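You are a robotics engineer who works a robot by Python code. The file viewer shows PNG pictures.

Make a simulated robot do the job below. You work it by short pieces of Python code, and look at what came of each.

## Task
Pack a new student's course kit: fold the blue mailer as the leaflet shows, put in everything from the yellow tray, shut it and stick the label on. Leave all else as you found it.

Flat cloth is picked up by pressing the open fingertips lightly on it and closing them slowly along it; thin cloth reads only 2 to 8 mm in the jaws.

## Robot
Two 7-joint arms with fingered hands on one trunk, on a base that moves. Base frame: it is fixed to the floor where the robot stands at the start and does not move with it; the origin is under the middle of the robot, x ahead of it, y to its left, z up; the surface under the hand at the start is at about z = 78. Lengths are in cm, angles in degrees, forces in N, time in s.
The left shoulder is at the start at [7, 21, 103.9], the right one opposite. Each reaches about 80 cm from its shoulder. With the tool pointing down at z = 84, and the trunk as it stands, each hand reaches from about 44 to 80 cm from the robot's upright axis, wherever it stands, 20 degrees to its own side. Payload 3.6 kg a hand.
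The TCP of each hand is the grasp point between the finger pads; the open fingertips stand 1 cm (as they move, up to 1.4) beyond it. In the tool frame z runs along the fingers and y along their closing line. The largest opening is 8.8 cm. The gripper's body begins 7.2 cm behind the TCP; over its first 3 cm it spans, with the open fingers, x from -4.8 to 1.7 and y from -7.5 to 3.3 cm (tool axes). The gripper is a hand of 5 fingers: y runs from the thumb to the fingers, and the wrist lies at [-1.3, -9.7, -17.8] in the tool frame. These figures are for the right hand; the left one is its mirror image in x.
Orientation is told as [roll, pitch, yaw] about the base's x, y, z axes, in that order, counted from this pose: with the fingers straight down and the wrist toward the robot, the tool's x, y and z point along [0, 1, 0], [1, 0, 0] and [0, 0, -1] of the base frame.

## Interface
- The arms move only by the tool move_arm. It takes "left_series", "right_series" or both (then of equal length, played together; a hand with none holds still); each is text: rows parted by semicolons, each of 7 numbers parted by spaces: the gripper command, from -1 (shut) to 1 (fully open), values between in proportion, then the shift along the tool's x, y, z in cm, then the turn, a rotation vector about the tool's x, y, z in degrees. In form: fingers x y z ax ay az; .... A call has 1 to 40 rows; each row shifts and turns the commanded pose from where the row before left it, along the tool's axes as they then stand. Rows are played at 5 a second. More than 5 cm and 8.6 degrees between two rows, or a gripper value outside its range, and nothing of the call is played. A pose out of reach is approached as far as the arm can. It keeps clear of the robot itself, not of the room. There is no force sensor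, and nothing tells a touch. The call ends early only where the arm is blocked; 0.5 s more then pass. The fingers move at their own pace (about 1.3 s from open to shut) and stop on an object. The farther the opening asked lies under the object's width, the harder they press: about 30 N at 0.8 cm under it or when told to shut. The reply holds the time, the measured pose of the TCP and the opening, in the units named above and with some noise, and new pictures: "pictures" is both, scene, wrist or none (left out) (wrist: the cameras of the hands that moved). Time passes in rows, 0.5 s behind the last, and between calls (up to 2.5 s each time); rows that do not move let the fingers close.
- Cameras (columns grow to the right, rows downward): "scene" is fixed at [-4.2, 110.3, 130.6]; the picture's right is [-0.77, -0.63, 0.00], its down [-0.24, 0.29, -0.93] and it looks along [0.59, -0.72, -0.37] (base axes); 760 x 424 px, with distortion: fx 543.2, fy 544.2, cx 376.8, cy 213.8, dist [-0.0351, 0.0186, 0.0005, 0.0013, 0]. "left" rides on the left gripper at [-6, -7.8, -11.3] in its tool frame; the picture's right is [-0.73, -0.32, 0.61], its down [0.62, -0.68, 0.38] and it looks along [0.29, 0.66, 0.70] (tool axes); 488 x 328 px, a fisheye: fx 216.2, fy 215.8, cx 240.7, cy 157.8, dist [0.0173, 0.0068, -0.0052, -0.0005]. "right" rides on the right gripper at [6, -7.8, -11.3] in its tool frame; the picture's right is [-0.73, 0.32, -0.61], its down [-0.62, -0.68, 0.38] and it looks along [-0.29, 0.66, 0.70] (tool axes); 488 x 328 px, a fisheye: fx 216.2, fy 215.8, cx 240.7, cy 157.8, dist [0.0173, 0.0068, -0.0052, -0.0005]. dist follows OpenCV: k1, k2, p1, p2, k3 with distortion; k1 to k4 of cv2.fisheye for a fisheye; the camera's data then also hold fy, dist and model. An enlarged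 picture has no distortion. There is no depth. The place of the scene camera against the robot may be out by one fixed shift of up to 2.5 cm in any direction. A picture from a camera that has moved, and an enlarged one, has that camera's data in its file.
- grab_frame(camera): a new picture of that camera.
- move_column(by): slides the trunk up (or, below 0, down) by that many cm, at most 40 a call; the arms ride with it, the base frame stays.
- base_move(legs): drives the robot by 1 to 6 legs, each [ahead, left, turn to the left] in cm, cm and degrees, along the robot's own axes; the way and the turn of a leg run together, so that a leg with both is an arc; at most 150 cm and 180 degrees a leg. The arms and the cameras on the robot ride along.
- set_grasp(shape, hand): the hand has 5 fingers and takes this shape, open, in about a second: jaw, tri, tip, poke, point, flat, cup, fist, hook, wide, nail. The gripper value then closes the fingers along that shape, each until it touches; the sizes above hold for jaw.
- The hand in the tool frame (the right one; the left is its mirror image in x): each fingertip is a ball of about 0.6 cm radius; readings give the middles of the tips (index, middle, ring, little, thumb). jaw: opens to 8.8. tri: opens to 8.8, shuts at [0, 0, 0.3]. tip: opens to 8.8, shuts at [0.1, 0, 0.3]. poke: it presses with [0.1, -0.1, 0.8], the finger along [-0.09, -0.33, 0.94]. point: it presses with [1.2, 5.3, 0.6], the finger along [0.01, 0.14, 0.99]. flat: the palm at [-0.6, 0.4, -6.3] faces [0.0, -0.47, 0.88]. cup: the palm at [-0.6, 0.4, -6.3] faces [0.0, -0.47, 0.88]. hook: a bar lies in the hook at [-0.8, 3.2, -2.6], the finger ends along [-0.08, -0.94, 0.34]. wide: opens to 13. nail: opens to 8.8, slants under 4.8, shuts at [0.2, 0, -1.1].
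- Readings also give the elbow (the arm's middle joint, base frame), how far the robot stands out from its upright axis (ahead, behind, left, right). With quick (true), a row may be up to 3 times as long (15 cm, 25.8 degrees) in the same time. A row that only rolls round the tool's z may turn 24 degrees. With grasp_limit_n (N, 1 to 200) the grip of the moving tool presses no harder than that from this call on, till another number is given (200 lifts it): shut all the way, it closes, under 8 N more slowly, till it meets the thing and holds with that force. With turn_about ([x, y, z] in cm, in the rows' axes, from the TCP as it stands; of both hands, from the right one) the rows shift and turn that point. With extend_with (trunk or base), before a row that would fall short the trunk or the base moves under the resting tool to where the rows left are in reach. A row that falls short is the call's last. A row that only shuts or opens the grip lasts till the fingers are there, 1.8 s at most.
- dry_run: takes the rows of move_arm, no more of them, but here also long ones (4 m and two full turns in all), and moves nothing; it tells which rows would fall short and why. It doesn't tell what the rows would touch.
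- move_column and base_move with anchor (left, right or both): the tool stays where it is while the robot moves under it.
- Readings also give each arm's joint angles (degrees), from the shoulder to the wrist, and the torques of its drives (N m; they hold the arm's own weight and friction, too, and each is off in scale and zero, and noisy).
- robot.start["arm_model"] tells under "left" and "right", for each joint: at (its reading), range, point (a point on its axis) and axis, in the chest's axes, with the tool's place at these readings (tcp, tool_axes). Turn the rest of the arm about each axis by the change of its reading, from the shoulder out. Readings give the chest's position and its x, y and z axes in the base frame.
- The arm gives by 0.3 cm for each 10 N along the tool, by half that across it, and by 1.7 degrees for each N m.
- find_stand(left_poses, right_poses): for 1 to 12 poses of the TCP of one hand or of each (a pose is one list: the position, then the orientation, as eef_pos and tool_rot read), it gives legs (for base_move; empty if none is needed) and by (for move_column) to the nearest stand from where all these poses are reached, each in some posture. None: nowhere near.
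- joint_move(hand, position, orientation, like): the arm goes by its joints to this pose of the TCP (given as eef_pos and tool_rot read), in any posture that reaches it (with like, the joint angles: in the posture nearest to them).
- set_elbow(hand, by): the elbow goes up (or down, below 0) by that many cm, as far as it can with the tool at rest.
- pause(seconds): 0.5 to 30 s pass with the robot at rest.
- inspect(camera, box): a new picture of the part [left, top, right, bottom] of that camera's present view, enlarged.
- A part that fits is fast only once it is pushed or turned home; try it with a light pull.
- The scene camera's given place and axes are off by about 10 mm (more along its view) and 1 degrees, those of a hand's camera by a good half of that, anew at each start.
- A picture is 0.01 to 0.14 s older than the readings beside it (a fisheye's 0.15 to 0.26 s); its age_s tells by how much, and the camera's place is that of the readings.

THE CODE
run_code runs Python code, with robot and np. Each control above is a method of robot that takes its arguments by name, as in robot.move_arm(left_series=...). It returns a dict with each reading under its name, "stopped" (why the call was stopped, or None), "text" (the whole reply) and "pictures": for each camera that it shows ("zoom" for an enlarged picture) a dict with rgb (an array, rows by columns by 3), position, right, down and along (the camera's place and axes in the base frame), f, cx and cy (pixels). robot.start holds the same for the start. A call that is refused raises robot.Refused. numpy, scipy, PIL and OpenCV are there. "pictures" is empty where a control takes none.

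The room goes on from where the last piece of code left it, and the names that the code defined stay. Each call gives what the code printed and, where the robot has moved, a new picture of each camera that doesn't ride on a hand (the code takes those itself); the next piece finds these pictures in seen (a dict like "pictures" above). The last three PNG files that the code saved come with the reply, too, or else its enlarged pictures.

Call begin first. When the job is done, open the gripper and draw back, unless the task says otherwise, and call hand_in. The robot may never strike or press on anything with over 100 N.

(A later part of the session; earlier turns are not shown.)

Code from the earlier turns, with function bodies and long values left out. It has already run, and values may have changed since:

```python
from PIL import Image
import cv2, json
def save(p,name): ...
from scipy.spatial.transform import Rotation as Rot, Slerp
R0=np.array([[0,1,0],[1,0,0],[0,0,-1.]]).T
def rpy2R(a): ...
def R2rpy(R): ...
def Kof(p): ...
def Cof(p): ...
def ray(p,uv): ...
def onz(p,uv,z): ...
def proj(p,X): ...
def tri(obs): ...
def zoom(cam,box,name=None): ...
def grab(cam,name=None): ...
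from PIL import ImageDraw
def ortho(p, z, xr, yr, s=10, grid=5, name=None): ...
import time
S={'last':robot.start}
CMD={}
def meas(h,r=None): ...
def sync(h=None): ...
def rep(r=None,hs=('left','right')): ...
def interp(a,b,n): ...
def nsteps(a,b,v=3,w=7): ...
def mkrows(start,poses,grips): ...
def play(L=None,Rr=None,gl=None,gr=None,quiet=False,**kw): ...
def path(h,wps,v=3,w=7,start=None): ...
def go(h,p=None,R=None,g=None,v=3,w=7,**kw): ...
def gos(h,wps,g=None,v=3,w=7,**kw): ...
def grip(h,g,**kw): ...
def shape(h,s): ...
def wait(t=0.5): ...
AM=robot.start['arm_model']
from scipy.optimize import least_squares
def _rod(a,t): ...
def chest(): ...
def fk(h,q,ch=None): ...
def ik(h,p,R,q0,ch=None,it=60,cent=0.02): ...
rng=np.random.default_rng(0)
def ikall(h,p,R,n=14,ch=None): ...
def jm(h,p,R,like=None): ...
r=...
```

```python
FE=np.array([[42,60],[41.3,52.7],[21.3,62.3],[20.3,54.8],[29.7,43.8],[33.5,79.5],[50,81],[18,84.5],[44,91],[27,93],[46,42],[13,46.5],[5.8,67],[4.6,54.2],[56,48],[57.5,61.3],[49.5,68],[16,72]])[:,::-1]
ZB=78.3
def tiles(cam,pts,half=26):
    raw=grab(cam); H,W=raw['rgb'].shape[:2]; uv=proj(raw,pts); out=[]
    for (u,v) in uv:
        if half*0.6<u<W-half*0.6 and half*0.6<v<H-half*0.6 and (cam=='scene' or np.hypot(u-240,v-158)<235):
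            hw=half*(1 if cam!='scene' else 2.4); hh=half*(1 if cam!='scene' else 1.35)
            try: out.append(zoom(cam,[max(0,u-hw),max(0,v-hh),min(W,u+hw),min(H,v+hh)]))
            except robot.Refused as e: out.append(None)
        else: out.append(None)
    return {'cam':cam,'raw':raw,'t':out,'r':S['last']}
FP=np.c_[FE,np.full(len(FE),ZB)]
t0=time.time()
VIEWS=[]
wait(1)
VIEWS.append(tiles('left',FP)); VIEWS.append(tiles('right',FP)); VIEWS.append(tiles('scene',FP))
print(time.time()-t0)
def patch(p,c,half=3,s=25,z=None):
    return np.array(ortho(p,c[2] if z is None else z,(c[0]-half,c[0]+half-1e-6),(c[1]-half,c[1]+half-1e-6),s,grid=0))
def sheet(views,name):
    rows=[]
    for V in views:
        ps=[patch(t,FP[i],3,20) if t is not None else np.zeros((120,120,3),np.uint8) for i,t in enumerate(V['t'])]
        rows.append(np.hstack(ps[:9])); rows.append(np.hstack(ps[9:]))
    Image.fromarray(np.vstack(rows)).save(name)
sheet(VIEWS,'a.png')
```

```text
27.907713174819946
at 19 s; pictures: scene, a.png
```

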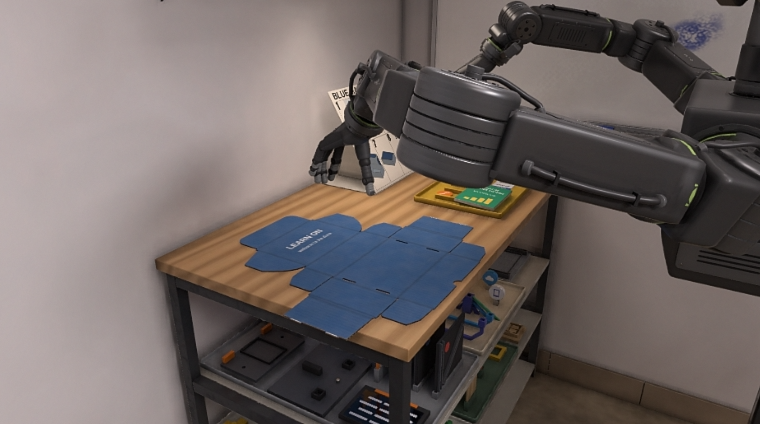

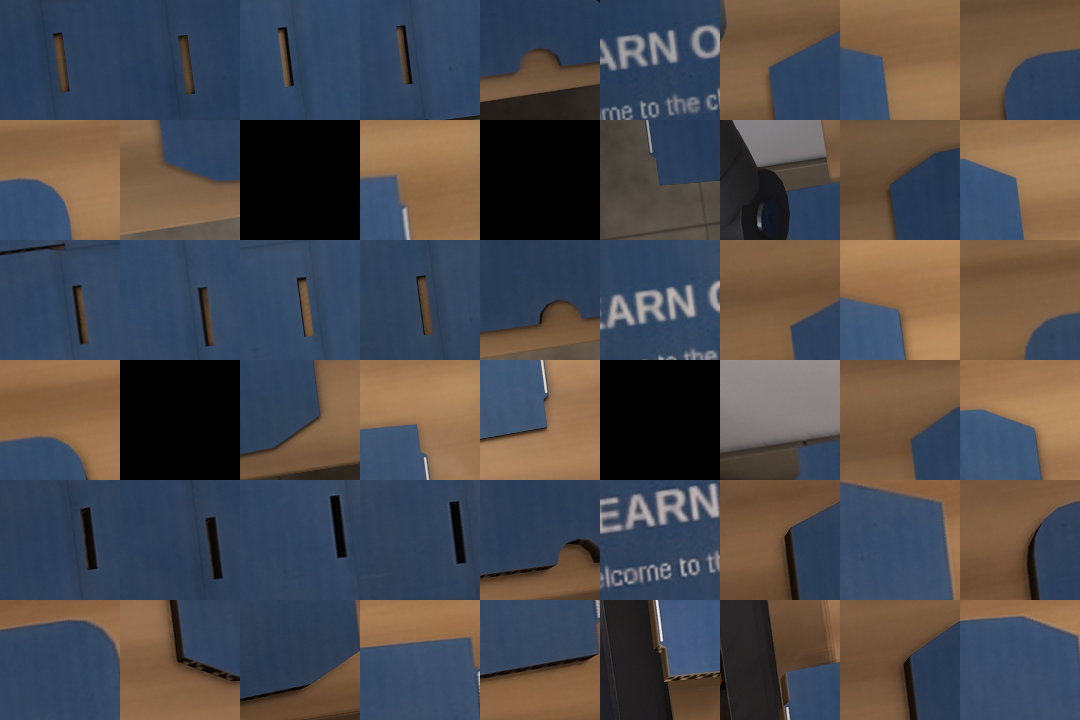

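```python
for (pl_,al),(pr_,ar) in ((([55,46,90],[0,0,-25]),([60,12,90],[0,0,40])),(([66,46,97],[0,0,20]),([68,16,97],[0,0,-5])),(([54,48,108],[0,10,-45]),([60,10,108],[0,10,55])),(([56,42,94],[-15,-15,0]),([58,18,94],[15,-15,15]))):
    play(L=path('left',[(pl_,al)]),Rr=path('right',[(pr_,ar)]),quiet=True); wait(1); rep()
    VIEWS.append(tiles('left',FP)); VIEWS.append(tiles('right',FP))
```

```text
L [55.   45.96 89.89] [ -0.1   0.2 -25. ] w 8.78 err [ 0.   -0.04 -0.11] [-0.   0.2  0. ] q [  99   46 -107   96   82  -44   23]
R [59.98 11.7  89.87] [ 0.1  0.  39.6] w 8.78 err [-0.02 -0.3  -0.13] [ 0.1  0.1 -0.4] q [ 100   50 -108   94   86  -43   15]
L [66.15 45.9  96.96] [ 0.  -0.1 19.8] w 8.78 err [ 0.15 -0.1  -0.04] [ 0.  -0.1 -0.2] q [ 104   21 -106   64   74  -65   61]
R [67.98 15.95 97.1 ] [ 0.   0.1 -4.9] w 8.78 err [-0.02 -0.05  0.1 ] [0.  0.1 0.1] q [ 107   28 -109   73   74  -65   64]
L [ 54.14  48.13 108.16] [ -0.1  10.  -44.9] w 8.78 err [0.14 0.13 0.16] [-0.1  0.1  0.1] q [115  38 -98  74 114 -76 -16]
R [ 60.    10.21 108.17] [ 0.2  9.7 54.9] w 8.78 err [0.   0.21 0.17] [ 0.4 -0.  -0.1] q [114  41 -98  72 112 -77 -16]
L [56.06 42.03 93.9 ] [-15.  -15.    0.1] w 8.78 err [ 0.06  0.03 -0.1 ] [0.  0.  0.1] q [ 100   48 -107  109   46  -42   81]
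R [58.07 17.92 94.09] [ 15.1 -14.7  14.9] w 8.79 err [ 0.07 -0.08  0.09] [ 0.   0.3 -0.1] q [ 101   52 -108  112   47  -42   80]
at 32 s; pictures: scene, 213_zoom.png, 214_zoom.png, 215_zoom.png
```

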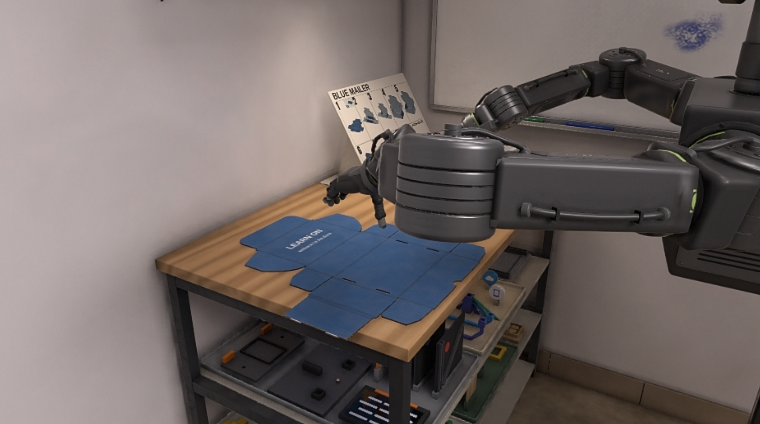

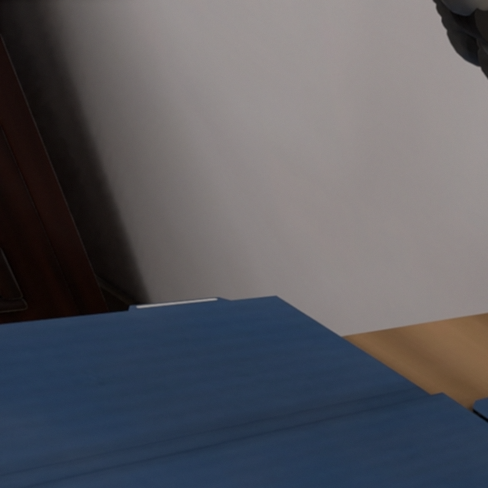

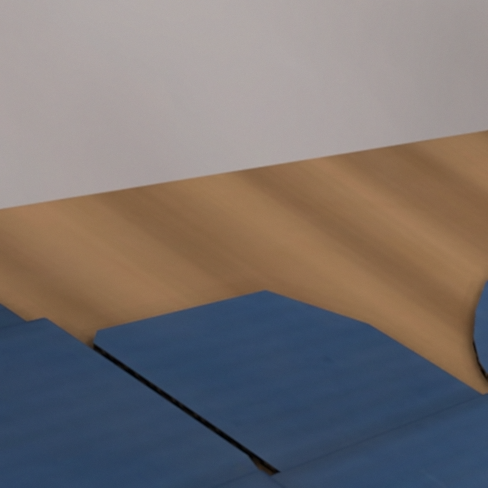

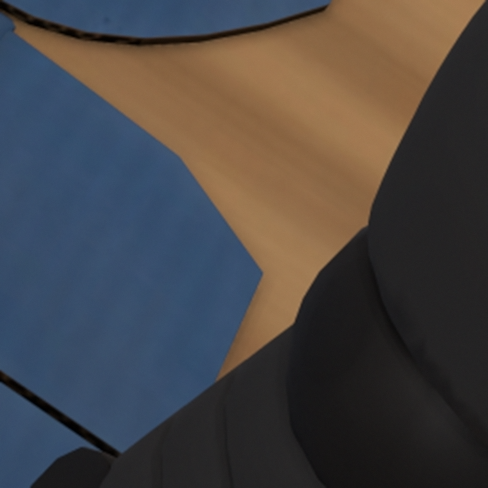

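```python
def blue(im):
    f=im.astype(np.float32); return np.clip((f[...,2]-f[...,0]-8)/25,0,1)*np.clip((f[...,2]-35)/15,0,1)
refv={0:0,1:0,2:1,3:1,4:1,5:0,6:0,7:1,8:0,9:0,10:0,11:1,12:1,13:1,14:0,15:None,16:0,17:1}
OBS=[]
s=25
for i in range(len(FP)):
    if refv[i] is None: continue
    T=blue(patch(VIEWS[refv[i]]['t'][i],FP[i],2.2,s))
    for k,V in enumerate(VIEWS):
        t=V['t'][i]
        if t is None: continue
        P=blue(patch(t,FP[i],5.4,s))
        res=cv2.matchTemplate(P,T,cv2.TM_SQDIFF)/T.size
        mn,_,loc,_=cv2.minMaxLoc(res)
        x=FP[i,0]+3.2-loc[1]/s; y=FP[i,1]+3.2-loc[0]/s
        if mn<0.02:
            d=np.array([x,y,ZB])-t['position']; dc=Cof(t)@d; dc/=np.linalg.norm(dc)
            OBS.append((k,i,dc,np.array(t['position']),Cof(t),mn))
print(len(OBS))
cams=['left','right','scene']
def resid(x,obs,reg=True):
    out=[]
    for k,i,dc,pos,C,_ in obs:
        c=cams.index(VIEWS[k]['cam']); w=x[c*6:c*6+3]; t=x[c*6+3:c*6+6]
        C2=Rot.from_rotvec(w).as_matrix()@C; p2=pos+C.T@t
        X=np.r_[x[19+2*i:21+2*i],x[18]]
        v=C2@(X-p2); out+=list(np.cross(v,dc))
    if reg:
        for c in range(3): out+=list(x[c*6:c*6+3]/0.015*0.05)+list(x[c*6+3:c*6+6]/(0.6 if c<2 else 2)*0.05)
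        out+=list((x[19:]-FE.ravel())*0.001)
    return np.array(out)
x0=np.r_[np.zeros(18),ZB,FE.ravel()]
sol=least_squares(resid,x0,args=(OBS,),loss='soft_l1',f_scale=0.08)
e=np.linalg.norm(resid(sol.x,OBS,False).reshape(-1,3),axis=1)
O2=[o for o,ee in zip(OBS,e) if ee<0.25]
sol=least_squares(resid,sol.x,args=(O2,),loss='soft_l1',f_scale=0.08)
e=np.linalg.norm(resid(sol.x,O2,False).reshape(-1,3),axis=1)
print(len(O2),e.mean(),e.max())
for c in range(3): print(cams[c],np.degrees(sol.x[c*6:c*6+3]),sol.x[c*6+3:c*6+6])
print('z',sol.x[18]); 
for k in range(len(VIEWS)): 
    ee=[a for o,a in zip(O2,e) if o[0]==k]; print(k,VIEWS[k]['cam'],len(ee),np.mean(ee).round(3))
Image.new('RGB',(8,8)).save('a.png')
```

```text
141
140 0.05496733875707985 0.15761822514810814
left [-0.05 -0.62 -0.4 ] [-0.02 -0.19 -0.38]
right [ 0.13 -0.13 -0.62] [-0.02 -0.09 -0.23]
scene [ 0.41 -0.4  -0.23] [-1.13  0.31  2.87]
z 78.06439822228377
0 left 15 0.047
1 right 15 0.073
2 scene 16 0.021
3 left 11 0.022
4 right 13 0.068
5 left 7 0.056
6 right 8 0.053
7 left 16 0.029
8 right 16 0.052
9 left 11 0.105
10 right 12 0.096
at 32 s; pictures: a.png
```

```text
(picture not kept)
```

```python
CAL={c:(sol.x[i*6:i*6+3].copy(),sol.x[i*6+3:i*6+6].copy()) for i,c in enumerate(cams)}
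ZB=sol.x[18]
def fix(p,cam):
    if p.get('fixed'): return p
    q=dict(p); C=Cof(p); w,t=CAL[cam]; C2=Rot.from_rotvec(w).as_matrix()@C
    q['position']=np.array(p['position'])+C.T@t; q['right'],q['down'],q['along']=C2; q['fixed']=True; q['cam']=cam; return q
def zoom(cam,box,name=None):
    p=fix(robot.inspect(camera=cam,box=[int(v) for v in box])['pictures']['zoom'],cam)
    if name: save(p,name)
    return p
def grab(cam,name=None):
    p=fix(robot.grab_frame(camera=cam)['pictures'][cam],cam)
    if name: save(p,name)
    return p
F=sol.x[19:].reshape(-1,2)
# slot centres from ref patches
sl=[]
for i in range(4):
    cs=[]
    for k in (0,1,3,4,7,8):
        t=VIEWS[k]['t'][i]
        if t is None: continue
        P=blue(patch(fix(t,VIEWS[k]['cam']),np.r_[F[i],ZB],2.5,40))<0.5
        n,lab,st,ce=cv2.connectedComponentsWithStats(P.astype(np.uint8))
        j=1+np.argmax(st[1:,4]); cs.append([F[i,0]+2.5-ce[j,1]/40,F[i,1]+2.5-ce[j,0]/40])
    sl.append(np.median(cs,0))
sl=np.array(sl); print(sl)
c0=sl.mean(0); dv=(sl[0]+sl[1]-sl[2]-sl[3])/2; th=np.degrees(np.arctan2(-dv[0],dv[1])); print(c0,th,np.linalg.norm(dv))
BX={'c':np.r_[c0,ZB],'th':th}
def Rz(a): return Rot.from_euler('z',a,degrees=True).as_matrix()
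def Rx(a): return Rot.from_euler('x',a,degrees=True).as_matrix()
def Ry(a): return Rot.from_euler('y',a,degrees=True).as_matrix()
def B(u,v=None,z=None):
    P=np.array(u if v is None else [u,v,z],float); return P@Rz(BX['th']).T+BX['c']
def Bi(P): return (np.array(P)-BX['c'])@Rz(BX['th'])
def orthoB(ps,ur,vr,s=20,z=0,grid=1,name=None,gain=1.5):
    us=np.arange(ur[1],ur[0],-1/s); vs=np.arange(vr[1],vr[0],-1/s)
    U,V=np.meshgrid(us,vs,indexing='ij'); P=B(np.c_[U.ravel(),V.ravel(),np.full(U.size,z)])
    out=np.zeros(U.shape+(3,),np.uint8); best=np.zeros(U.shape)
    for p in ps:
        c=(P-p['position'])@Cof(p).T
        if p.get('dist') is None: uv=(c[:,:2]/c[:,2:]*p['f']+[p['cx'],p['cy']]).astype(np.float32)
        else: uv=proj(p,P).astype(np.float32)
        H,W=p['rgb'].shape[:2]; ok=(c[:,2]>0)&(uv[:,0]>1)&(uv[:,0]<W-2)&(uv[:,1]>1)&(uv[:,1]<H-2)
        q=(ok*p['f']/np.linalg.norm(c,axis=1)**2*np.abs(P[:,2]-p['position'][2])).reshape(U.shape)
        im=cv2.remap(p['rgb'],uv[:,0].reshape(U.shape),uv[:,1].reshape(U.shape),cv2.INTER_LINEAR)
        m=q>best; out[m]=im[m]; best[m]=q[m]
    I=Image.fromarray(np.clip(out*gain,0,255).astype(np.uint8)); d=ImageDraw.Draw(I,'RGBA')
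    if grid:
        for x in np.arange(np.ceil(ur[0]/grid)*grid,ur[1],grid):
            v=(ur[1]-x)*s; d.line([(0,v),(I.size[0],v)],fill=(255,255,255,70 if x%5==0 else 22)); d.text((2,v-5),f'{x:g}',fill=(255,255,0,255))
        for y in np.arange(np.ceil(vr[0]/grid)*grid,vr[1],grid):
            u=(vr[1]-y)*s; d.line([(u,0),(u,I.size[1])],fill=(255,255,255,70 if y%5==0 else 22)); d.text((u-5,2),f'{y:g}',fill=(255,255,0,255))
    if name: I.save(name)
    return I
tl=[fix(t,'left') for k in (7,) for t in VIEWS[k]['t'] if t is not None]+[fix(VIEWS[7]['raw'],'left')]
orthoB(tl,(-18,10),(-2,29),32,name='a.png')
orthoB(tl,(6,38),(-2,22),32,name='b.png')
```

```text
[[59.67 41.55]
 [52.16 40.65]
 [62.12 21.33]
 [54.61 20.4 ]]
[57.14 30.98] 6.899811650010325 20.380137156443244
at 32 s; pictures: a.png, b.png
```

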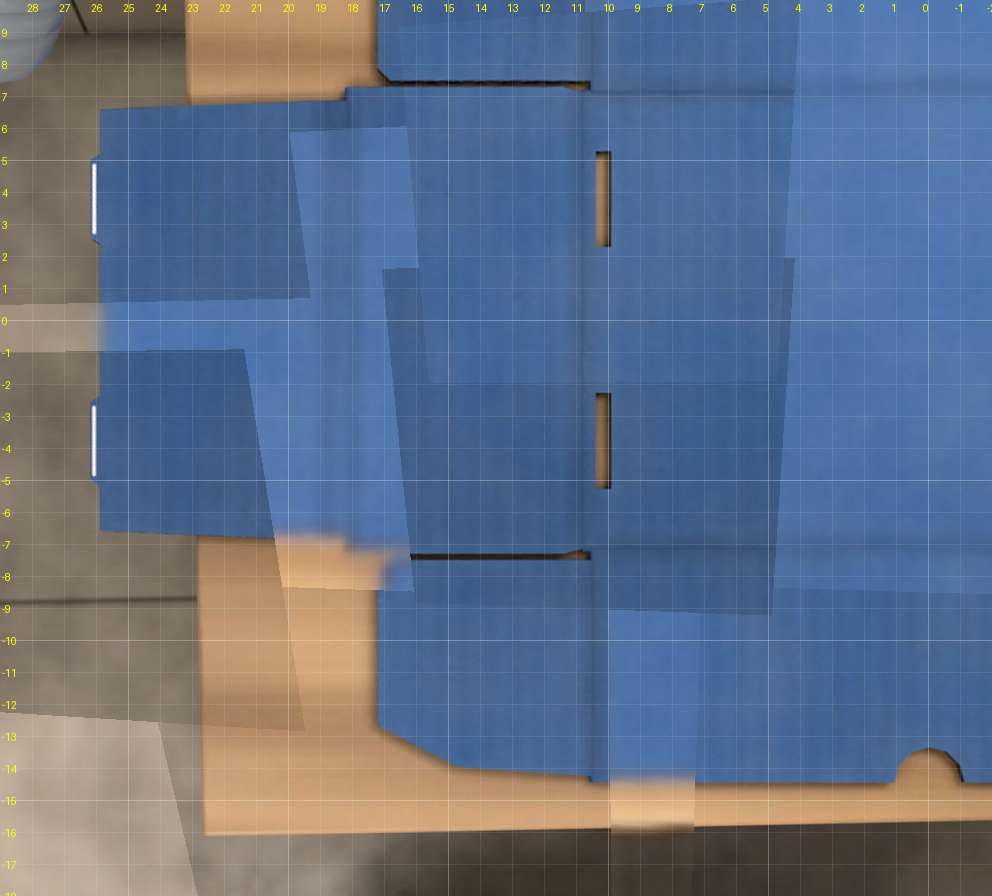

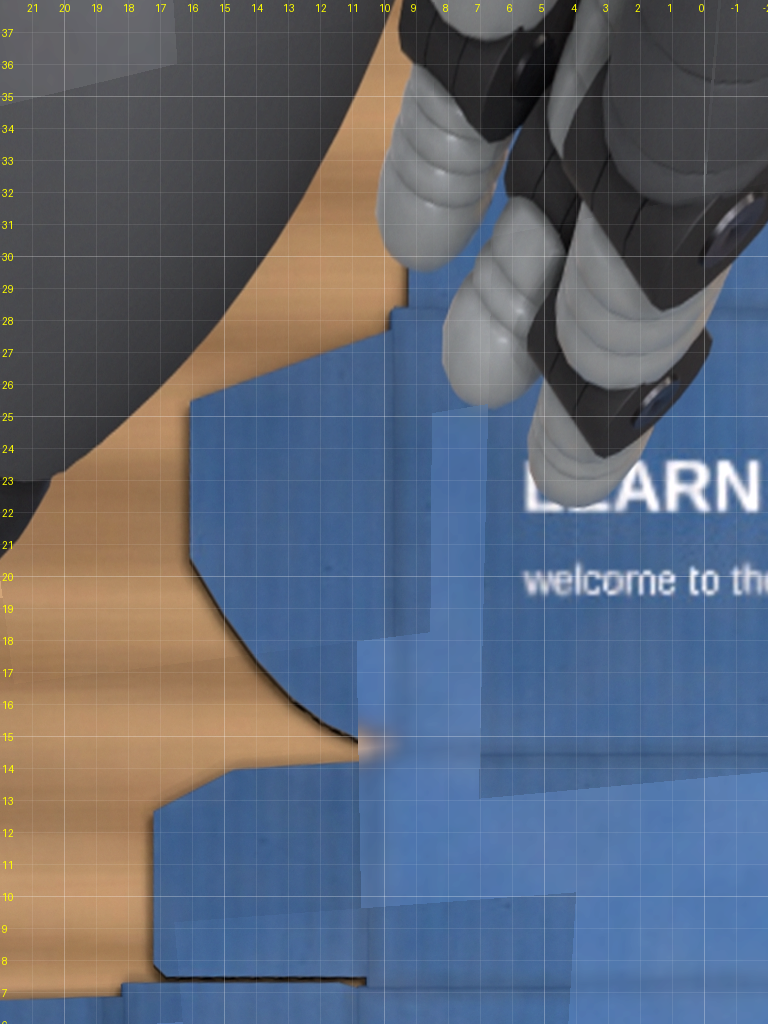

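```python
sc=grab('scene')
P=np.array([62,18,104.]); d=sc['position']-(P+[-4,-3,8]); d/=np.linalg.norm(d)
zz=np.array([0,0,-1.]); zz-=d*(zz@d); zz/=np.linalg.norm(zz); Rs=np.c_[d,np.cross(zz,d),zz]; print(R2rpy(Rs))
play(L=path('left',[([50,64,90],[0,0,15])]),Rr=path('right',[(P,Rs)]))
def planeview(p,o,a,b,ar,br,s=20,grid=1,gain=2.2):
    A,Bm=np.meshgrid(np.arange(ar[0],ar[1],1/s),np.arange(br[0],br[1],1/s))
    X=o+A.reshape(-1,1)*a+Bm.reshape(-1,1)*b
    uv=proj(p,X).astype(np.float32)
    im=cv2.remap(p['rgb'],uv[:,0].reshape(A.shape),uv[:,1].reshape(A.shape),cv2.INTER_LINEAR)
    I=Image.fromarray((255*np.clip(im/255.*gain,0,1)**0.8).astype(np.uint8)); d=ImageDraw.Draw(I,'RGBA')
    for x in np.arange(np.ceil(ar[0]),ar[1],grid):
        u=(x-ar[0])*s; d.line([(u,0),(u,I.size[1])],fill=(0,255,255,120 if x%5==0 else 35))
        if x%5==0: d.text((u+1,1),f'{x:g}',fill=(255,0,0,255))
    for y in np.arange(np.ceil(br[0]),br[1],grid):
        v=(y-br[0])*s; d.line([(0,v),(I.size[0],v)],fill=(0,255,255,120 if y%5==0 else 35))
        if y%5==0: d.text((1,v+1),f'{y:g}',fill=(255,0,0,255))
    return I
def sideview(h='right',s=19):
    p,R=meas(h); uv=proj(sc,p+R@[0,-2,-8])[0]
    z=zoom('scene',[uv[0]-125,max(0,uv[1]-70),uv[0]+125,max(0,uv[1]-70)+140])
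    return np.array(planeview(z,p,-R[:,1],R[:,2],(-11,12),(-19,3),s))
ims=[]
for shp,g in (('jaw',1),('jaw',-1),('point',1),('poke',1),('flat',1),('nail',0),('tip',-0.5),('hook',1)):
    shape('right',shp)
    if g!=1: grip('right',g,quiet=True)
    r=wait(0.5); print(shp,g,r['right_gripper_width'],r['right_fingertips'])
    ims.append(sideview())
Image.fromarray(np.vstack([np.hstack(ims[0:2]),np.hstack(ims[2:4])])).save('a.png')
Image.fromarray(np.vstack([np.hstack(ims[4:6]),np.hstack(ims[6:8])])).save('b.png')
```

```text
[ 8.8   0.   32.41]
L [49.97 64.18 89.85] [ 0.   0.2 15.1] w 8.78 err [-0.03  0.18 -0.15] [-0.1  0.2  0.1] q [ 108   66 -117  103   65  -54   56]
R [ 62.    18.05 104.02] [ 8.8  0.1 32.5] w 8.79 err [0.   0.05 0.02] [-0.   0.1  0.1] q [ 113   39 -105   82  104  -55   20]
jaw 1 8.79 [[0.52, 4.8, 0.16], [-0.87, 5.04, 0.36], [-2.35, 4.98, 0.01], [-3.62, 4.73, -1.58], [0.03, -5.01, 0.08]]
jaw -1 0.02 [[0.52, -0.29, 0.26], [-0.99, 0.25, 0.31], [-2.22, 0.36, 0.09], [-3.64, 0.41, -1.0], [-0.21, 0.48, -0.15]]
point 1 8.06 [[1.25, 5.28, -0.03], [-0.78, -0.56, -4.8], [-2.09, -0.84, -5.12], [-3.13, -0.88, -5.62], [1.44, 2.56, -2.24]]
poke 1 0.0 [[0.24, -0.18, 0.27], [-0.82, -0.27, -3.93], [-2.11, -0.61, -4.59], [-3.11, -0.79, -5.15], [0.83, -0.2, -3.23]]
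flat 1 8.07 [[1.01, 8.06, -2.11], [-0.85, 8.86, -1.61], [-2.73, 8.16, -2.02], [-4.58, 6.3, -2.95], [3.39, 4.85, -3.97]]
nail 0 4.39 [[-0.06, 2.8, -1.08], [-0.84, -0.31, -3.86], [-1.99, -0.53, -4.59], [-2.95, -0.7, -5.21], [0.04, -2.74, -1.16]]
tip -0.5 2.1 [[0.04, 1.72, 0.37], [-0.76, -0.3, -3.88], [-2.16, -0.54, -4.58], [-3.07, -0.74, -5.19], [0.02, -1.8, 0.19]]
hook 1 3.99 [[0.77, 2.76, -1.36], [-0.81, 3.18, -0.92], [-2.32, 2.62, -1.32], [-3.87, 1.82, -2.65], [4.08, 4.19, -3.57]]
at 57 s; pictures: scene, a.png, b.png
```

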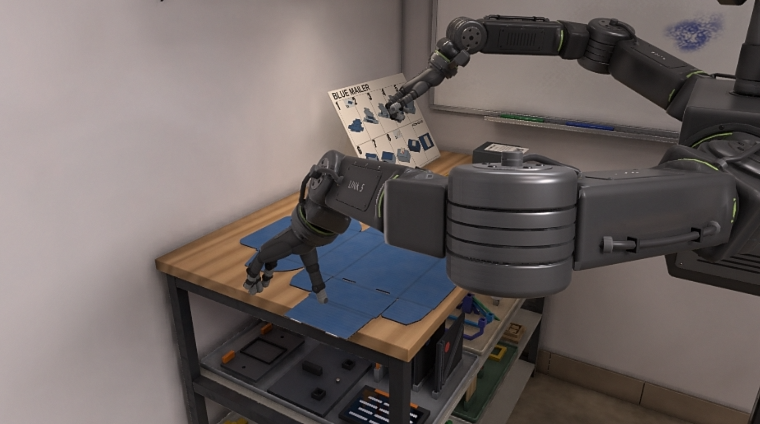

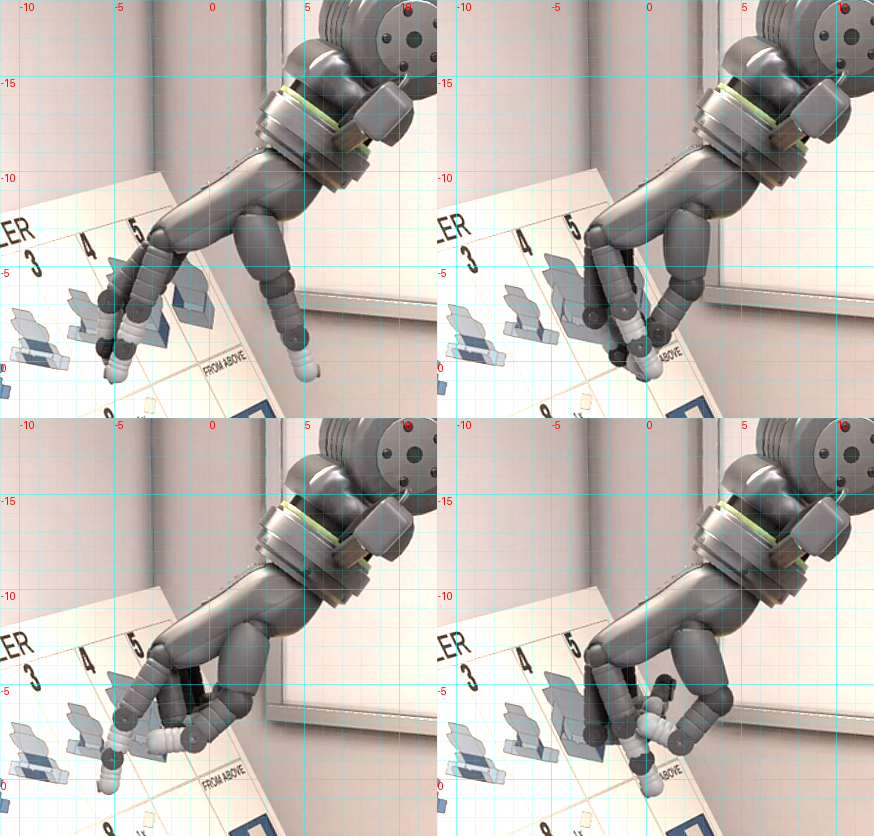

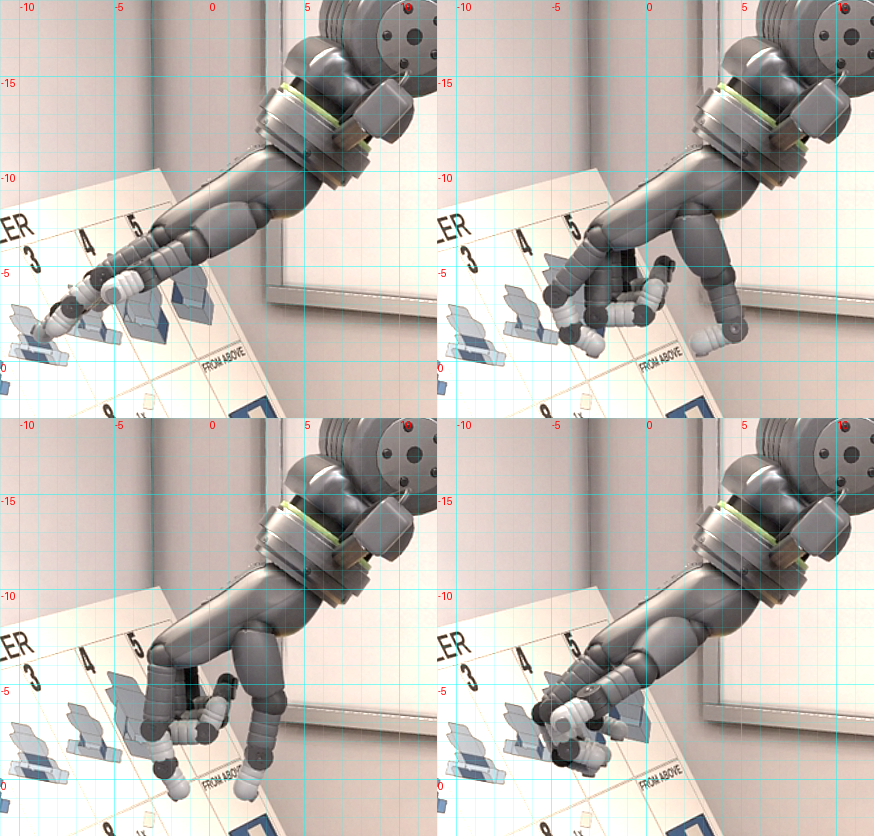

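```python
def sideview2(h='right',ar=(-7,7),br=(-6,2),s=34):
    p,R=meas(h); uv=proj(sc,p+R@[0,0,-2])[0]
    z=zoom('scene',[uv[0]-64,max(0,uv[1]-36),uv[0]+64,max(0,uv[1]-36)+72])
    return np.array(planeview(z,p,-R[:,1],R[:,2],ar,br,s,gain=1.8))
go('right',[62,30,110],None,quiet=True)
p,R=meas('right'); d=sc['position']-p; d/=np.linalg.norm(d)
zz=np.array([0,0,-1.]); zz-=d*(zz@d); zz/=np.linalg.norm(zz); go('right',None,np.c_[d,np.cross(zz,d),zz])
ims=[]
shape('right','nail')
for g in (1,0.4,0,-0.6):
    grip('right',g,quiet=True); r=wait(0.5); print(g,r['right_gripper_width'],r['right_fingertips']); ims.append(sideview2())
shape('right','wide'); r=wait(0.5); print(r['right_gripper_width'],r['right_fingertips']); ims.append(sideview2(ar=(-9.33,9.33),br=(-8.67,2),s=25.5))
shape('right','tri'); grip('right',-0.7,quiet=True); r=wait(0.5); print(r['right_gripper_width'],r['right_fingertips']); ims.append(sideview2())
ims=[cv2.resize(i,(476,272)) for i in ims]
Image.fromarray(np.vstack([np.hstack(ims[0:2]),np.hstack(ims[2:4]),np.hstack(ims[4:6])])).save('a.png')
```

```text
R [ 62.04  30.13 110.05] [10.9  0.1 39.1] w 3.99 err [0.04 0.13 0.05] [0.1 0.2 0.3] q [112  18 -97  61 110 -62  15]
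1 8.41 [[-0.04, 4.59, 0.32], [-0.63, -0.32, -3.95], [-2.11, -0.71, -4.68], [-3.17, -0.6, -5.27], [0.06, -4.99, 0.12]]
0.4 6.19 [[-0.05, 3.64, -0.32], [-0.7, -0.3, -3.81], [-2.12, -0.65, -4.6], [-3.06, -0.65, -5.24], [-0.05, -3.69, -0.3]]
0 4.37 [[0.13, 2.83, -1.05], [-0.73, -0.34, -3.95], [-2.08, -0.54, -4.74], [-3.13, -0.72, -5.13], [0.12, -2.79, -1.16]]
-0.6 1.77 [[0.16, 1.45, -1.12], [-0.73, -0.34, -3.95], [-2.17, -0.52, -4.61], [-3.13, -0.72, -5.13], [0.14, -1.52, -1.23]]
12.95 [[0.53, 7.02, -1.18], [-0.92, 7.13, -1.1], [-2.27, 7.11, -1.43], [-3.73, 6.4, -2.97], [-0.02, -7.12, -1.26]]
1.13 [[0.7, 1.22, 0.42], [-0.69, 1.2, 0.43], [-2.03, -0.57, -4.58], [-3.11, -0.69, -5.22], [0.03, -1.25, 0.3]]
at 72 s; pictures: scene, a.png
```

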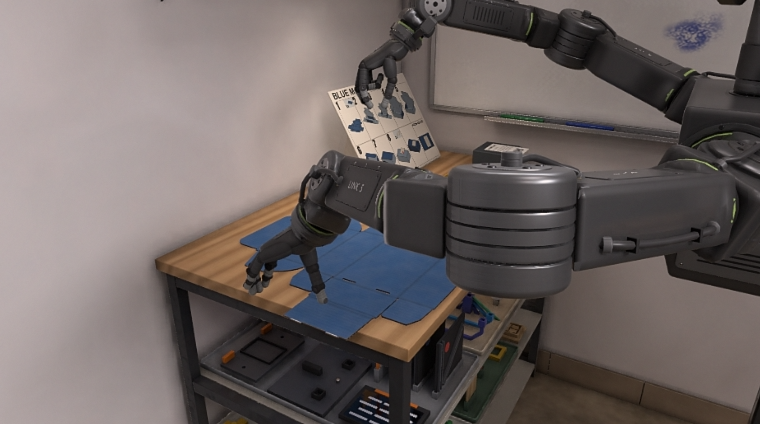

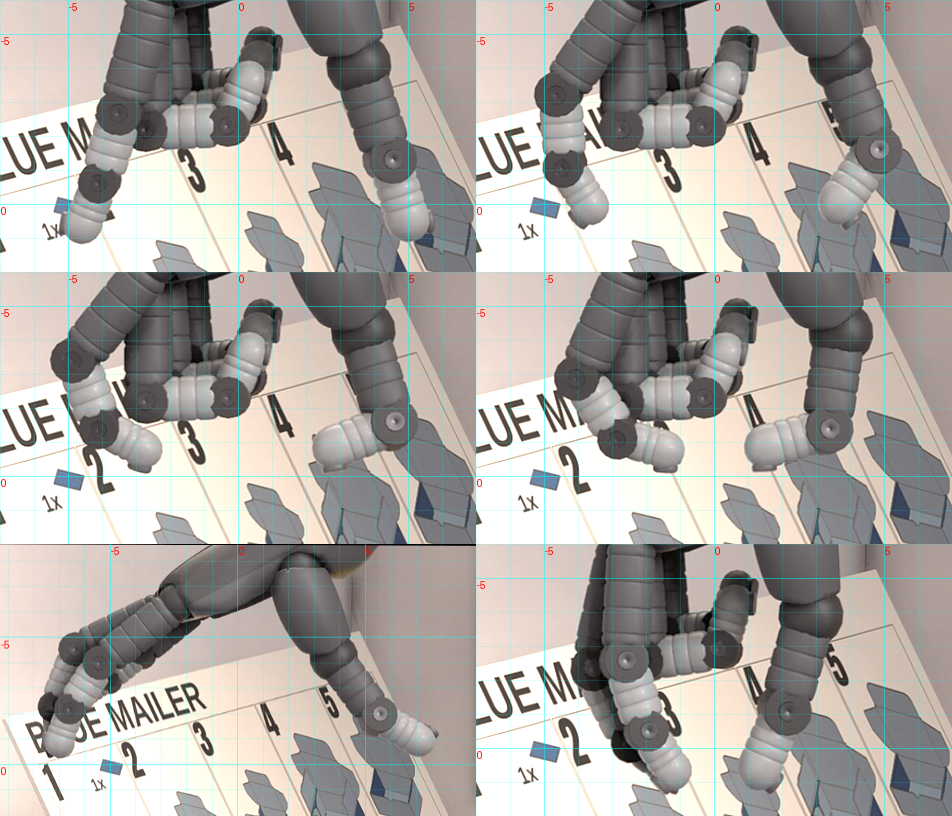

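```python
def O(yaw=0,pitch=0,roll=0): return Rz(BX['th']+yaw)@Ry(pitch)@Rx(roll)@R0
def mir(h,t): t=np.array(t,float); return t*[-1,1,1] if h=='left' else t
POKE=[0.24,-0.18,0.27]; NTH=[0.12,-2.79,-1.16]; NIX=[0.13,2.83,-1.05]; POINT=[1.25,5.28,-0.03]
def at(h,off,uvz,R): return (B(uvz)-R@mir(h,off),R)
def tipsB(h,r=None):
    r=r or S['last']; p,R=meas(h,r); return Bi(p+np.array(r[h+'_fingertips'])@R.T)
shape('right','nail'); grip('right',0,quiet=True)
shape('left','poke')
RL=O(-35)
play(Rr=path('right',[at('right',NTH,[-8,-14,14],O(20,-12))]),L=path('left',[([52,55,95],None),at('left',POKE,[4,5,8],RL)]))
gos('left',[at('left',POKE,[4,5,1.2],RL)],v=2)
for z in (1.0,0.8,0.7,0.6,0.5,0.4,0.3,0.2):
    gos('left',[at('left',POKE,[4,5,z],RL)],quiet=True); r=wait(0.5)
    print(z,tipsB('left')[0],meas('left')[0]-CMD['left'][0],r['left_fingertips'][0],r['left_joint torques'])
    if tipsB('left')[0][2]-z>0.25: break
```

```text
L [60.89 36.45 86.36] [  0.2   0.2 -28.3] w 0.01 err [ 0.11 -0.1   0.03] [ 0.3  0.1 -0.2] q [  95   25 -109   77   85  -39   22]
R [53.54 17.28 91.54] [  0.2 -12.1  26.8] w 4.36 err [-0.04 -0.08  0.03] [ 0.2 -0.  -0.1] q [ 110   50 -119  121   44  -46   75]
L [60.76 36.58 79.61] [  0.2   0.2 -28.3] w 0.01 err [-0.02  0.03  0.08] [ 0.3  0.1 -0.2] q [  88   23 -110   73   79  -34   23]
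1.0 [4.07 5.   1.02] [-0.1   0.07  0.05] [-0.21, 0.0, 0.29] [15.22, 0.21, 5.7, -1.04, -0.1, 0.44, -0.04]
0.8 [4.15 4.97 0.85] [-0.02  0.05  0.08] [-0.21, 0.0, 0.29] [14.15, 0.03, 4.86, -0.87, -0.04, 0.27, -0.06]
0.7 [4.17 4.96 0.84] [-0.    0.04  0.17] [-0.21, 0.0, 0.29] [12.97, -0.28, 4.16, -0.5, 0.08, 0.0, -0.08]
0.6 [4.11 5.08 0.93] [0.06 0.11 0.24] [-0.23, -0.14, 0.18] [12.72, -0.01, 3.85, 0.05, 0.19, -0.04, -0.09]
at 85 s; pictures: scene
```

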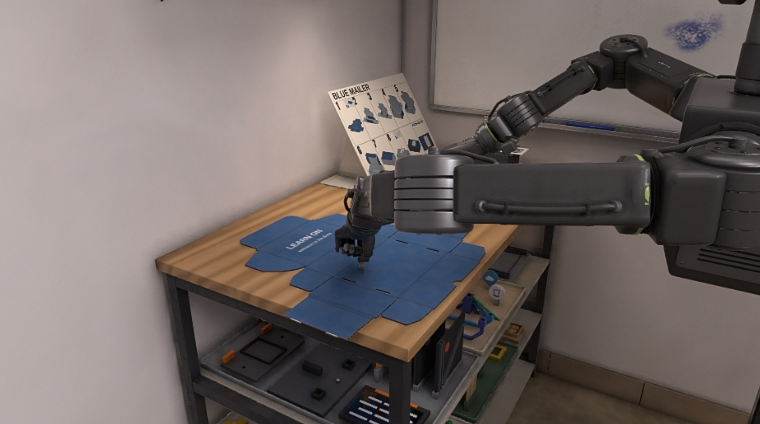

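```python
def resid2(x,obs):
    return np.r_[resid(x,obs),(x[18]-78.3)*20]
sol=least_squares(resid2,sol.x,args=(O2,),loss='soft_l1',f_scale=0.08)
e=np.linalg.norm(resid(sol.x,O2,False).reshape(-1,3),axis=1); print(e.mean(),e.max(),sol.x[18])
for c in range(3): print(cams[c],np.degrees(sol.x[c*6:c*6+3]),sol.x[c*6+3:c*6+6])
F2=sol.x[19:].reshape(-1,2); ok=[i for i in range(18) if i!=15]
print((F2-F)[ok].mean(0), np.linalg.norm(F2[ok]-F2[ok].mean(0))/np.linalg.norm(F[ok]-F[ok].mean(0)),(F2-F)[:4])
CAL={c:(sol.x[i*6:i*6+3].copy(),sol.x[i*6+3:i*6+6].copy()) for i,c in enumerate(cams)}
ZB=78.3; BX['c']=np.r_[c0+(F2-F)[:4].mean(0),ZB]
print(BX, tipsB('left')[0])
def force(h,tau0,r=None,pt=None):
    r=r or S['last']; q=r[h+'_joint angles']; P,T,pts,axs=fk(h,q)
    P=P if pt is None else pt
    J=np.cross(axs,(P-pts)/100); w=np.array([0.3,0.3,0.5,0.6,2,2,2])
    dt=np.array(r[h+'_joint torques'])-np.array(tau0)
    return -np.linalg.lstsq(J*w[:,None],dt*w,rcond=None)[0]
tauL0=[15.22, 0.21, 5.7, -1.04, -0.1, 0.44, -0.04]
print(force('left',tauL0))
```

```text
0.05794791106850674 0.2064324673061909 78.29937551041817
left [-0.02 -0.62 -0.41] [-0.11 -0.31 -0.5 ]
right [ 0.15 -0.13 -0.61] [ 0.06 -0.2  -0.35]
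scene [ 0.42 -0.39 -0.23] [-1.09  0.1   2.97]
[-0.03 -0.01] 0.9980873615294144 [[-0.02 -0.03]
 [-0.02 -0.03]
 [-0.03  0.01]
 [-0.02  0.01]]
{'c': array([57.12, 30.98, 78.3 ]), 'th': np.float64(6.899811650010325)} [4.13 5.09 0.69]
[2.29 0.49 3.69]
at 85 s; pictures: none, as the robot has not moved
```

```python
def hstack(ims,name,h=None):
    ims=[np.array(i) for i in ims]; h=h or min(i.shape[0] for i in ims)
    ims=[cv2.resize(i,(int(i.shape[1]*h/i.shape[0]),h),interpolation=cv2.INTER_AREA) for i in ims]
    Image.fromarray(np.hstack(ims)).save(name)
def bright(im,g=0.75): return (255*(np.array(im)/255.)**g).astype(np.uint8)
def look(cam,uvz,half=30,raw=None):
    raw=raw or (sc if cam=='scene' else grab(cam)); H,W=raw['rgb'].shape[:2]; u,v=proj(raw,B(uvz))[0]
    hw,hh=(half*1.79,half) if cam=='scene' else (half,half)
    return zoom(cam,[max(0,u-hw),max(0,v-hh),min(W,u+hw),min(H,v+hh)])
sc=grab('scene')
gos('left',[at('left',POKE,[4,5,0.2],RL)],quiet=True); wait(); print(force('left',tauL0))
RR=O(15,-12)
gos('right',[at('right',NTH,[-16.5,-5,6],RR),at('right',NTH,[-16.5,-5,0.7],RR)],v=2)
gos('right',[at('right',NTH,[-15.35,-5,0.5],RR)],v=0.5); r=wait(); print(tipsB('right')[[0,4]]); tauR0=r['right_joint torques']
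hstack([bright(look('scene',[-14,-5,1],36)['rgb']),bright(look('right',[-14,-5,1],40)['rgb'])],'a.png')
```

```text
[0.55 1.14 7.23]
R [44.16 25.06 78.21] [  0.2 -12.1  21.8] w 4.36 err [ 0.02  0.03 -0.24] [ 0.2 -0.  -0.1] q [  85   32 -120  124   14  -71  105]
R [45.28 25.15 78.18] [  0.2 -12.   21.8] w 4.36 err [-0.   -0.01 -0.07] [ 0.2  0.1 -0.1] q [  85   32 -119  122   14  -69  104]
[[ -9.99  -3.65   1.47]
 [-15.41  -5.14   0.39]]
at 90 s; pictures: scene, a.png
```

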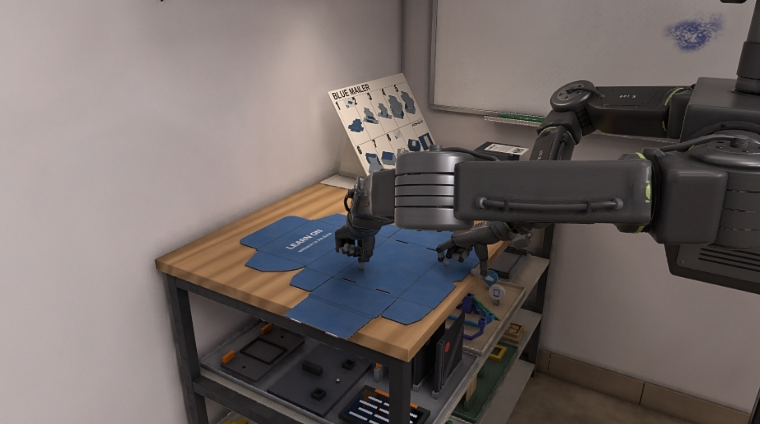

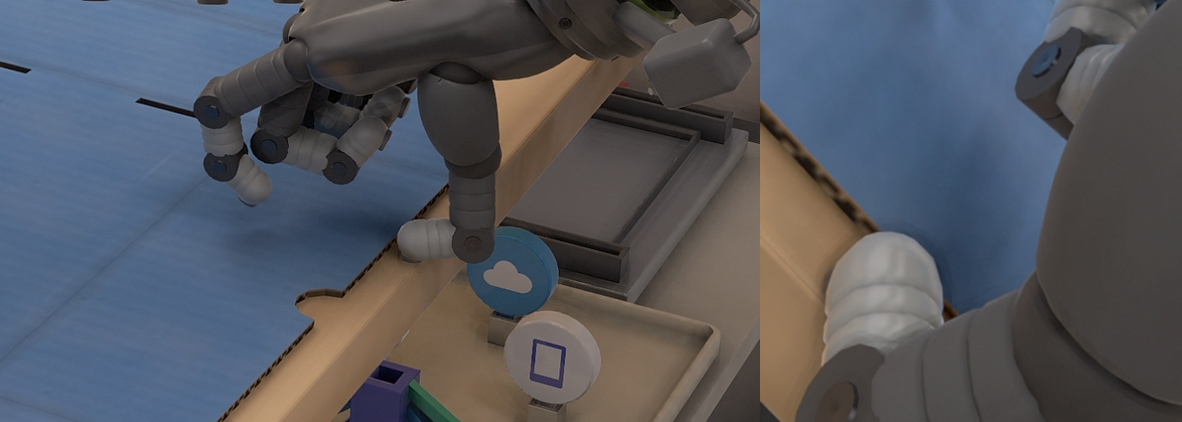

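```python
def step(h,off,uvz,R,tau0,ti,v=0.5):
    gos(h,[at(h,off,uvz,R)],v=v,quiet=True); r=S['last']
    print(np.array(uvz),tipsB(h)[ti],np.array(r[h+'_fingertips'][ti]),'F',Rz(-BX['th'])@force(h,tau0))
for uvz in ([-15.35,-5,0.35],[-15.1,-5,0.35],[-14.9,-5,0.35],[-14.7,-5,0.35],[-14.5,-5,0.35]):
    step('right',NTH,uvz,RR,tauR0,4)
a=bright(look('scene',[-14,-5,1],36)['rgb'])
for uvz in ([-14.45,-5,0.7],[-14.4,-5,1.1],[-14.3,-5,1.6]):
    step('right',NTH,uvz,RR,tauR0,4)
hstack([a[:,200:600],bright(look('scene',[-14,-5,1],36)['rgb'])],'a.png')
```

```text
[-15.35  -5.     0.35] [-15.54  -5.04   0.36] [ 0.07 -2.82 -1.11] F [-0.01  0.57  2.46]
[-15.1   -5.     0.35] [-15.36  -4.92   0.34] [ 0.18 -2.94 -1.15] F [-2.54 -0.3   3.91]
[-14.9   -5.     0.35] [-15.    -5.18   0.23] [-0.09 -2.9  -1.12] F [-2.47 -0.05  3.88]
[-14.7   -5.     0.35] [-15.01  -5.25   0.35] [-0.03 -3.07 -1.09] F [-4.93 -1.61  3.7 ]
[-14.5   -5.     0.35] [-14.84  -5.13   0.41] [-0.01 -2.92 -1.21] F [-3.75 -0.64 -0.04]
[-14.45  -5.     0.7 ] [-14.6   -5.07   0.66] [ 0.09 -2.85 -1.13] F [-1.53  0.4  -2.35]
[-14.4  -5.    1.1] [-14.61  -5.14   1.06] [ 0.   -2.9  -1.13] F [-3.14 -0.53 -0.95]
[-14.3  -5.    1.6] [-14.3   -5.19   1.62] [ 0.01 -2.78 -1.22] F [-0.52  0.06 -0.01]
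at 96 s; pictures: scene, a.png
```

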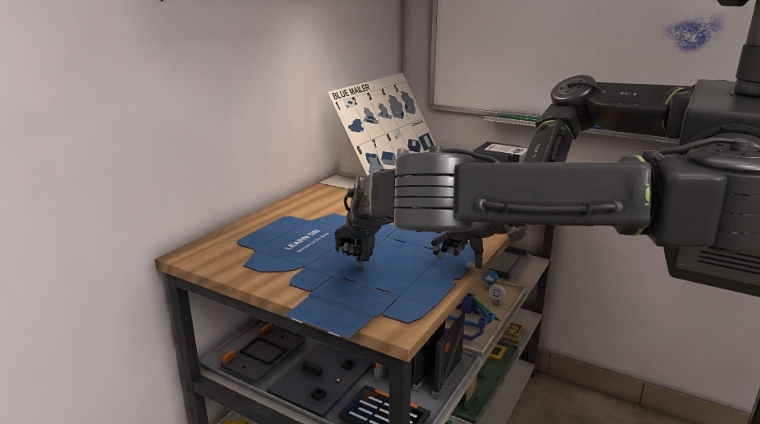

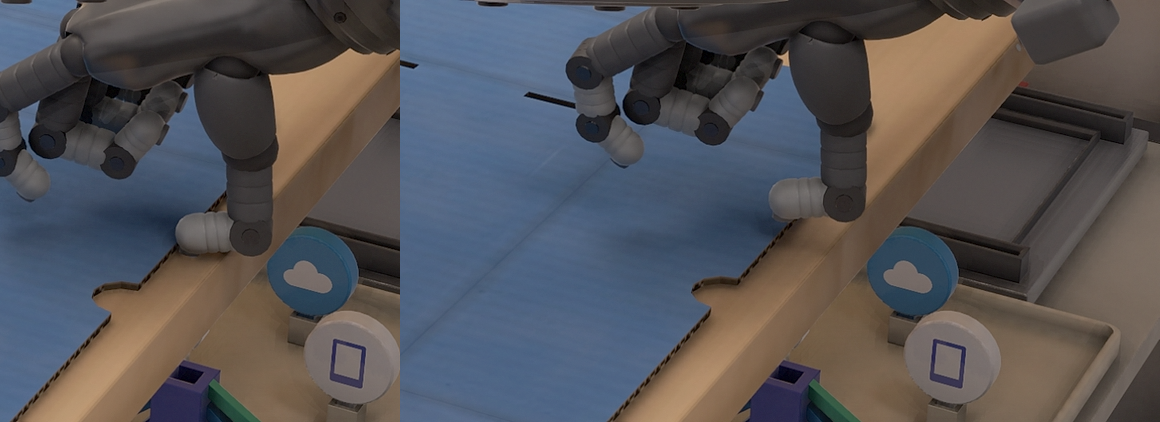

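```python
gos('right',[at('right',NTH,[-16,-6,5],RR),at('right',NTH,[-10,-20,13],O(25,-5))],quiet=True)
TH=0.3; HZ=-0.15
def mv(pl,su=1,sv=1): return [(su*a,sv*b) for a,b in pl]
ear=[(7.45,10.5),(7.45,16.85),(7.8,17.2),(12.7,17.2),(14.0,14.7),(14.25,10.5)]
PAN={'base':(None,None,[(-7.15,-10.8),(7.15,-10.8),(7.15,10.8),(-7.15,10.8)]),
 'F':('base',('u',-7.15),[(-7.15,10.5),(-14.45,10.5),(-14.45,1.07),(-13.7,0.75),(-13.38,0),(-13.7,-0.75),(-14.45,-1.07),(-14.45,-10.5),(-7.15,-10.5)]),
 'K':('base',('u',7.15),[(7.15,10.5),(14.45,10.5),(14.45,-10.5),(7.15,-10.5)]),
 'lid':('K',('u',14.45),[(14.45,9.8),(28.3,9.8),(28.3,-9.8),(14.45,-9.8)]),
 'T':('lid',('u',28.3),[(28.3,9.25),(33,9.25),(34.5,8.6),(35.15,7.1),(35.15,-7.1),(34.5,-8.6),(33,-9.25),(28.3,-9.25)])}
for n,sv in (('L',1),('R',-1)):
    PAN['F'+n]=('F',('v',10.5*sv),mv(ear,-1,sv)); PAN['K'+n]=('K',('v',10.5*sv),mv(ear,1,sv))
    PAN['S'+n]=('base',('v',10.8*sv),mv([(-7.3,10.8),(-7.3,18.1),(7.3,18.1),(7.3,10.8)],1,sv))
    PAN['P'+n]=('S'+n,('v',18.1*sv),mv([(-6.9,18.1),(-6.9,18.7),(6.9,18.7),(6.9,18.1)],1,sv))
    PAN['I'+n]=('P'+n,('v',18.7*sv),mv([(-6.9,18.7),(-6.6,25.9),(-5.2,25.9),(-5.05,26.2),(-2.55,26.2),(-2.4,25.9),(2.4,25.9),(2.55,26.2),(5.05,26.2),(5.2,25.9),(6.6,25.9),(6.9,18.7)],1,sv))
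    PAN['W'+n]=('lid',('v',9.7*sv),mv([(14.6,9.7),(15,11.2),(16.2,13),(18,14.5),(20.5,16.1),(25.5,16.1),(27.7,9.7)],1,sv))
ANG={k:0. for k in PAN if k!='base'}
def xf(n,A=None):
    A=A or ANG
    if n=='base': return np.eye(3),np.zeros(3)
    par,(ax,c),_=PAN[n]; Rp,tp=xf(par,A); a=A[n]*np.sign(c)
    if ax=='u': R=Ry(-a); o=np.array([c,0,HZ])
    else: R=Rx(a); o=np.array([0,c,HZ])
    return Rp@R,Rp@(o-R@o)+tp
def pt(n,u,v,z=0,**kw):
    R,t=xf(n,{**ANG,**kw}); return R@np.array([u,v,z],float)+t
def outline(n,A=None,z=0):
    R,t=xf(n,A); P=np.array(PAN[n][2],float); return np.c_[P,np.full(len(P),z)]@R.T+t
def overlay(p,A=None,names=None,scale=1,z=0,g=0.75,extra=None):
    im=bright(p['rgb'],g)
    if scale!=1: im=cv2.resize(im,None,fx=scale,fy=scale,interpolation=cv2.INTER_CUBIC)
    im=np.ascontiguousarray(im)
    for n in (names if names is not None else PAN):
        P=outline(n,A,z); P=np.vstack([P,P[:1]])
        Q=np.vstack([np.linspace(P[i],P[i+1],6) for i in range(len(P)-1)]); W=B(Q)
        if p.get('model')!='fisheye' and ((W-p['position'])@p['along']).min()<1: continue
        uv=(proj(p,W)+0.5)*scale-0.5
        cv2.polylines(im,[np.round(uv*16).astype(np.int32)],False,(255,255,0),1,cv2.LINE_AA,4)
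    if extra is not None:
        for u,v in (proj(p,B(np.array(extra)))+0.5)*scale-0.5: cv2.circle(im,(int(u),int(v)),3,(255,0,0),1)
    return im
def woodm(im):
    f=im.astype(np.float32); return ((f[...,0]-f[...,2]>25)&(f[...,0]>70)).astype(np.float32)
def edge_samples(names,A,step=0.6):
    out=[]
    for n in names:
        P=np.array(PAN[n][2],float); ar=np.sum(P[:,0]*np.roll(P[:,1],-1)-P[:,1]*np.roll(P[:,0],-1))
        for i in range(len(P)):
            a,b=P[i],P[(i+1)%len(P)]; L=np.linalg.norm(b-a)
            if L<1.5: continue
            d=(b-a)/L; nr=np.array([d[1],-d[0]])*np.sign(ar)
            for t in np.arange(0.4,L-0.3,step): out.append((n,a+d*t,nr))
    return out
def fitflat(ps,names=None,rng_=(2.0,0.8,0.4),verbose=True):
    names=names or [n for n in PAN if abs(outline(n)[:,2]).max()<0.05]
    ES=edge_samples(names,ANG); P0=np.array([e[1] for e in ES]); N=np.array([e[2] for e in ES])
    bms=[(blue(p['rgb']),woodm(p['rgb'])) for p in ps]
    for rg in rng_:
        rows=[];rhs=[]; ts=np.arange(-rg-0.5,rg+0.9,0.04)
        for p,(bm,wm) in zip(ps,bms):
            Q=P0[:,None,:]+N[:,None,:]*ts[None,:,None]; W=B(np.concatenate([Q,np.zeros(Q.shape[:2]+(1,))],2).reshape(-1,3))
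            uv=proj(p,W).astype(np.float32).reshape(len(P0),len(ts),2)
            b=cv2.remap(bm,uv[...,0],uv[...,1],cv2.INTER_LINEAR); w=cv2.remap(wm,uv[...,0],uv[...,1],cv2.INTER_LINEAR)
            for i in range(len(P0)):
                if b[i,:8].min()<0.7 or w[i,-4:].min()<0.5: continue
                j=np.argmax(b[i]<0.5)
                if abs(ts[j])>rg or b[i,j+3:].max(initial=0)>0.5 or w[i,j:j+22].max()<0.5: continue
                rows.append([N[i,0],N[i,1],-P0[i,1]*N[i,0]+P0[i,0]*N[i,1]]); rhs.append(ts[j]-0.02)
        M=np.array(rows); y=np.array(rhs)
        x=least_squares(lambda x:M@x-y,np.zeros(3),loss='soft_l1',f_scale=0.05).x
        BX['c']=B([x[0],x[1],0]); BX['th']+=np.degrees(x[2])
    if verbose: print('fit',len(y),np.median(np.abs(M@x-y)).round(3),BX['c'],round(BX['th'],2))
z1=zoom('scene',[225,190,505,350]); pr=grab('right')
fitflat([z1,pr])
hstack([overlay(z1),overlay(pr,scale=1.3)],'a.png')
```

```text
fit 336 0.123 [57.57 30.84 78.3 ] 8.24
at 98 s; pictures: scene, a.png
```

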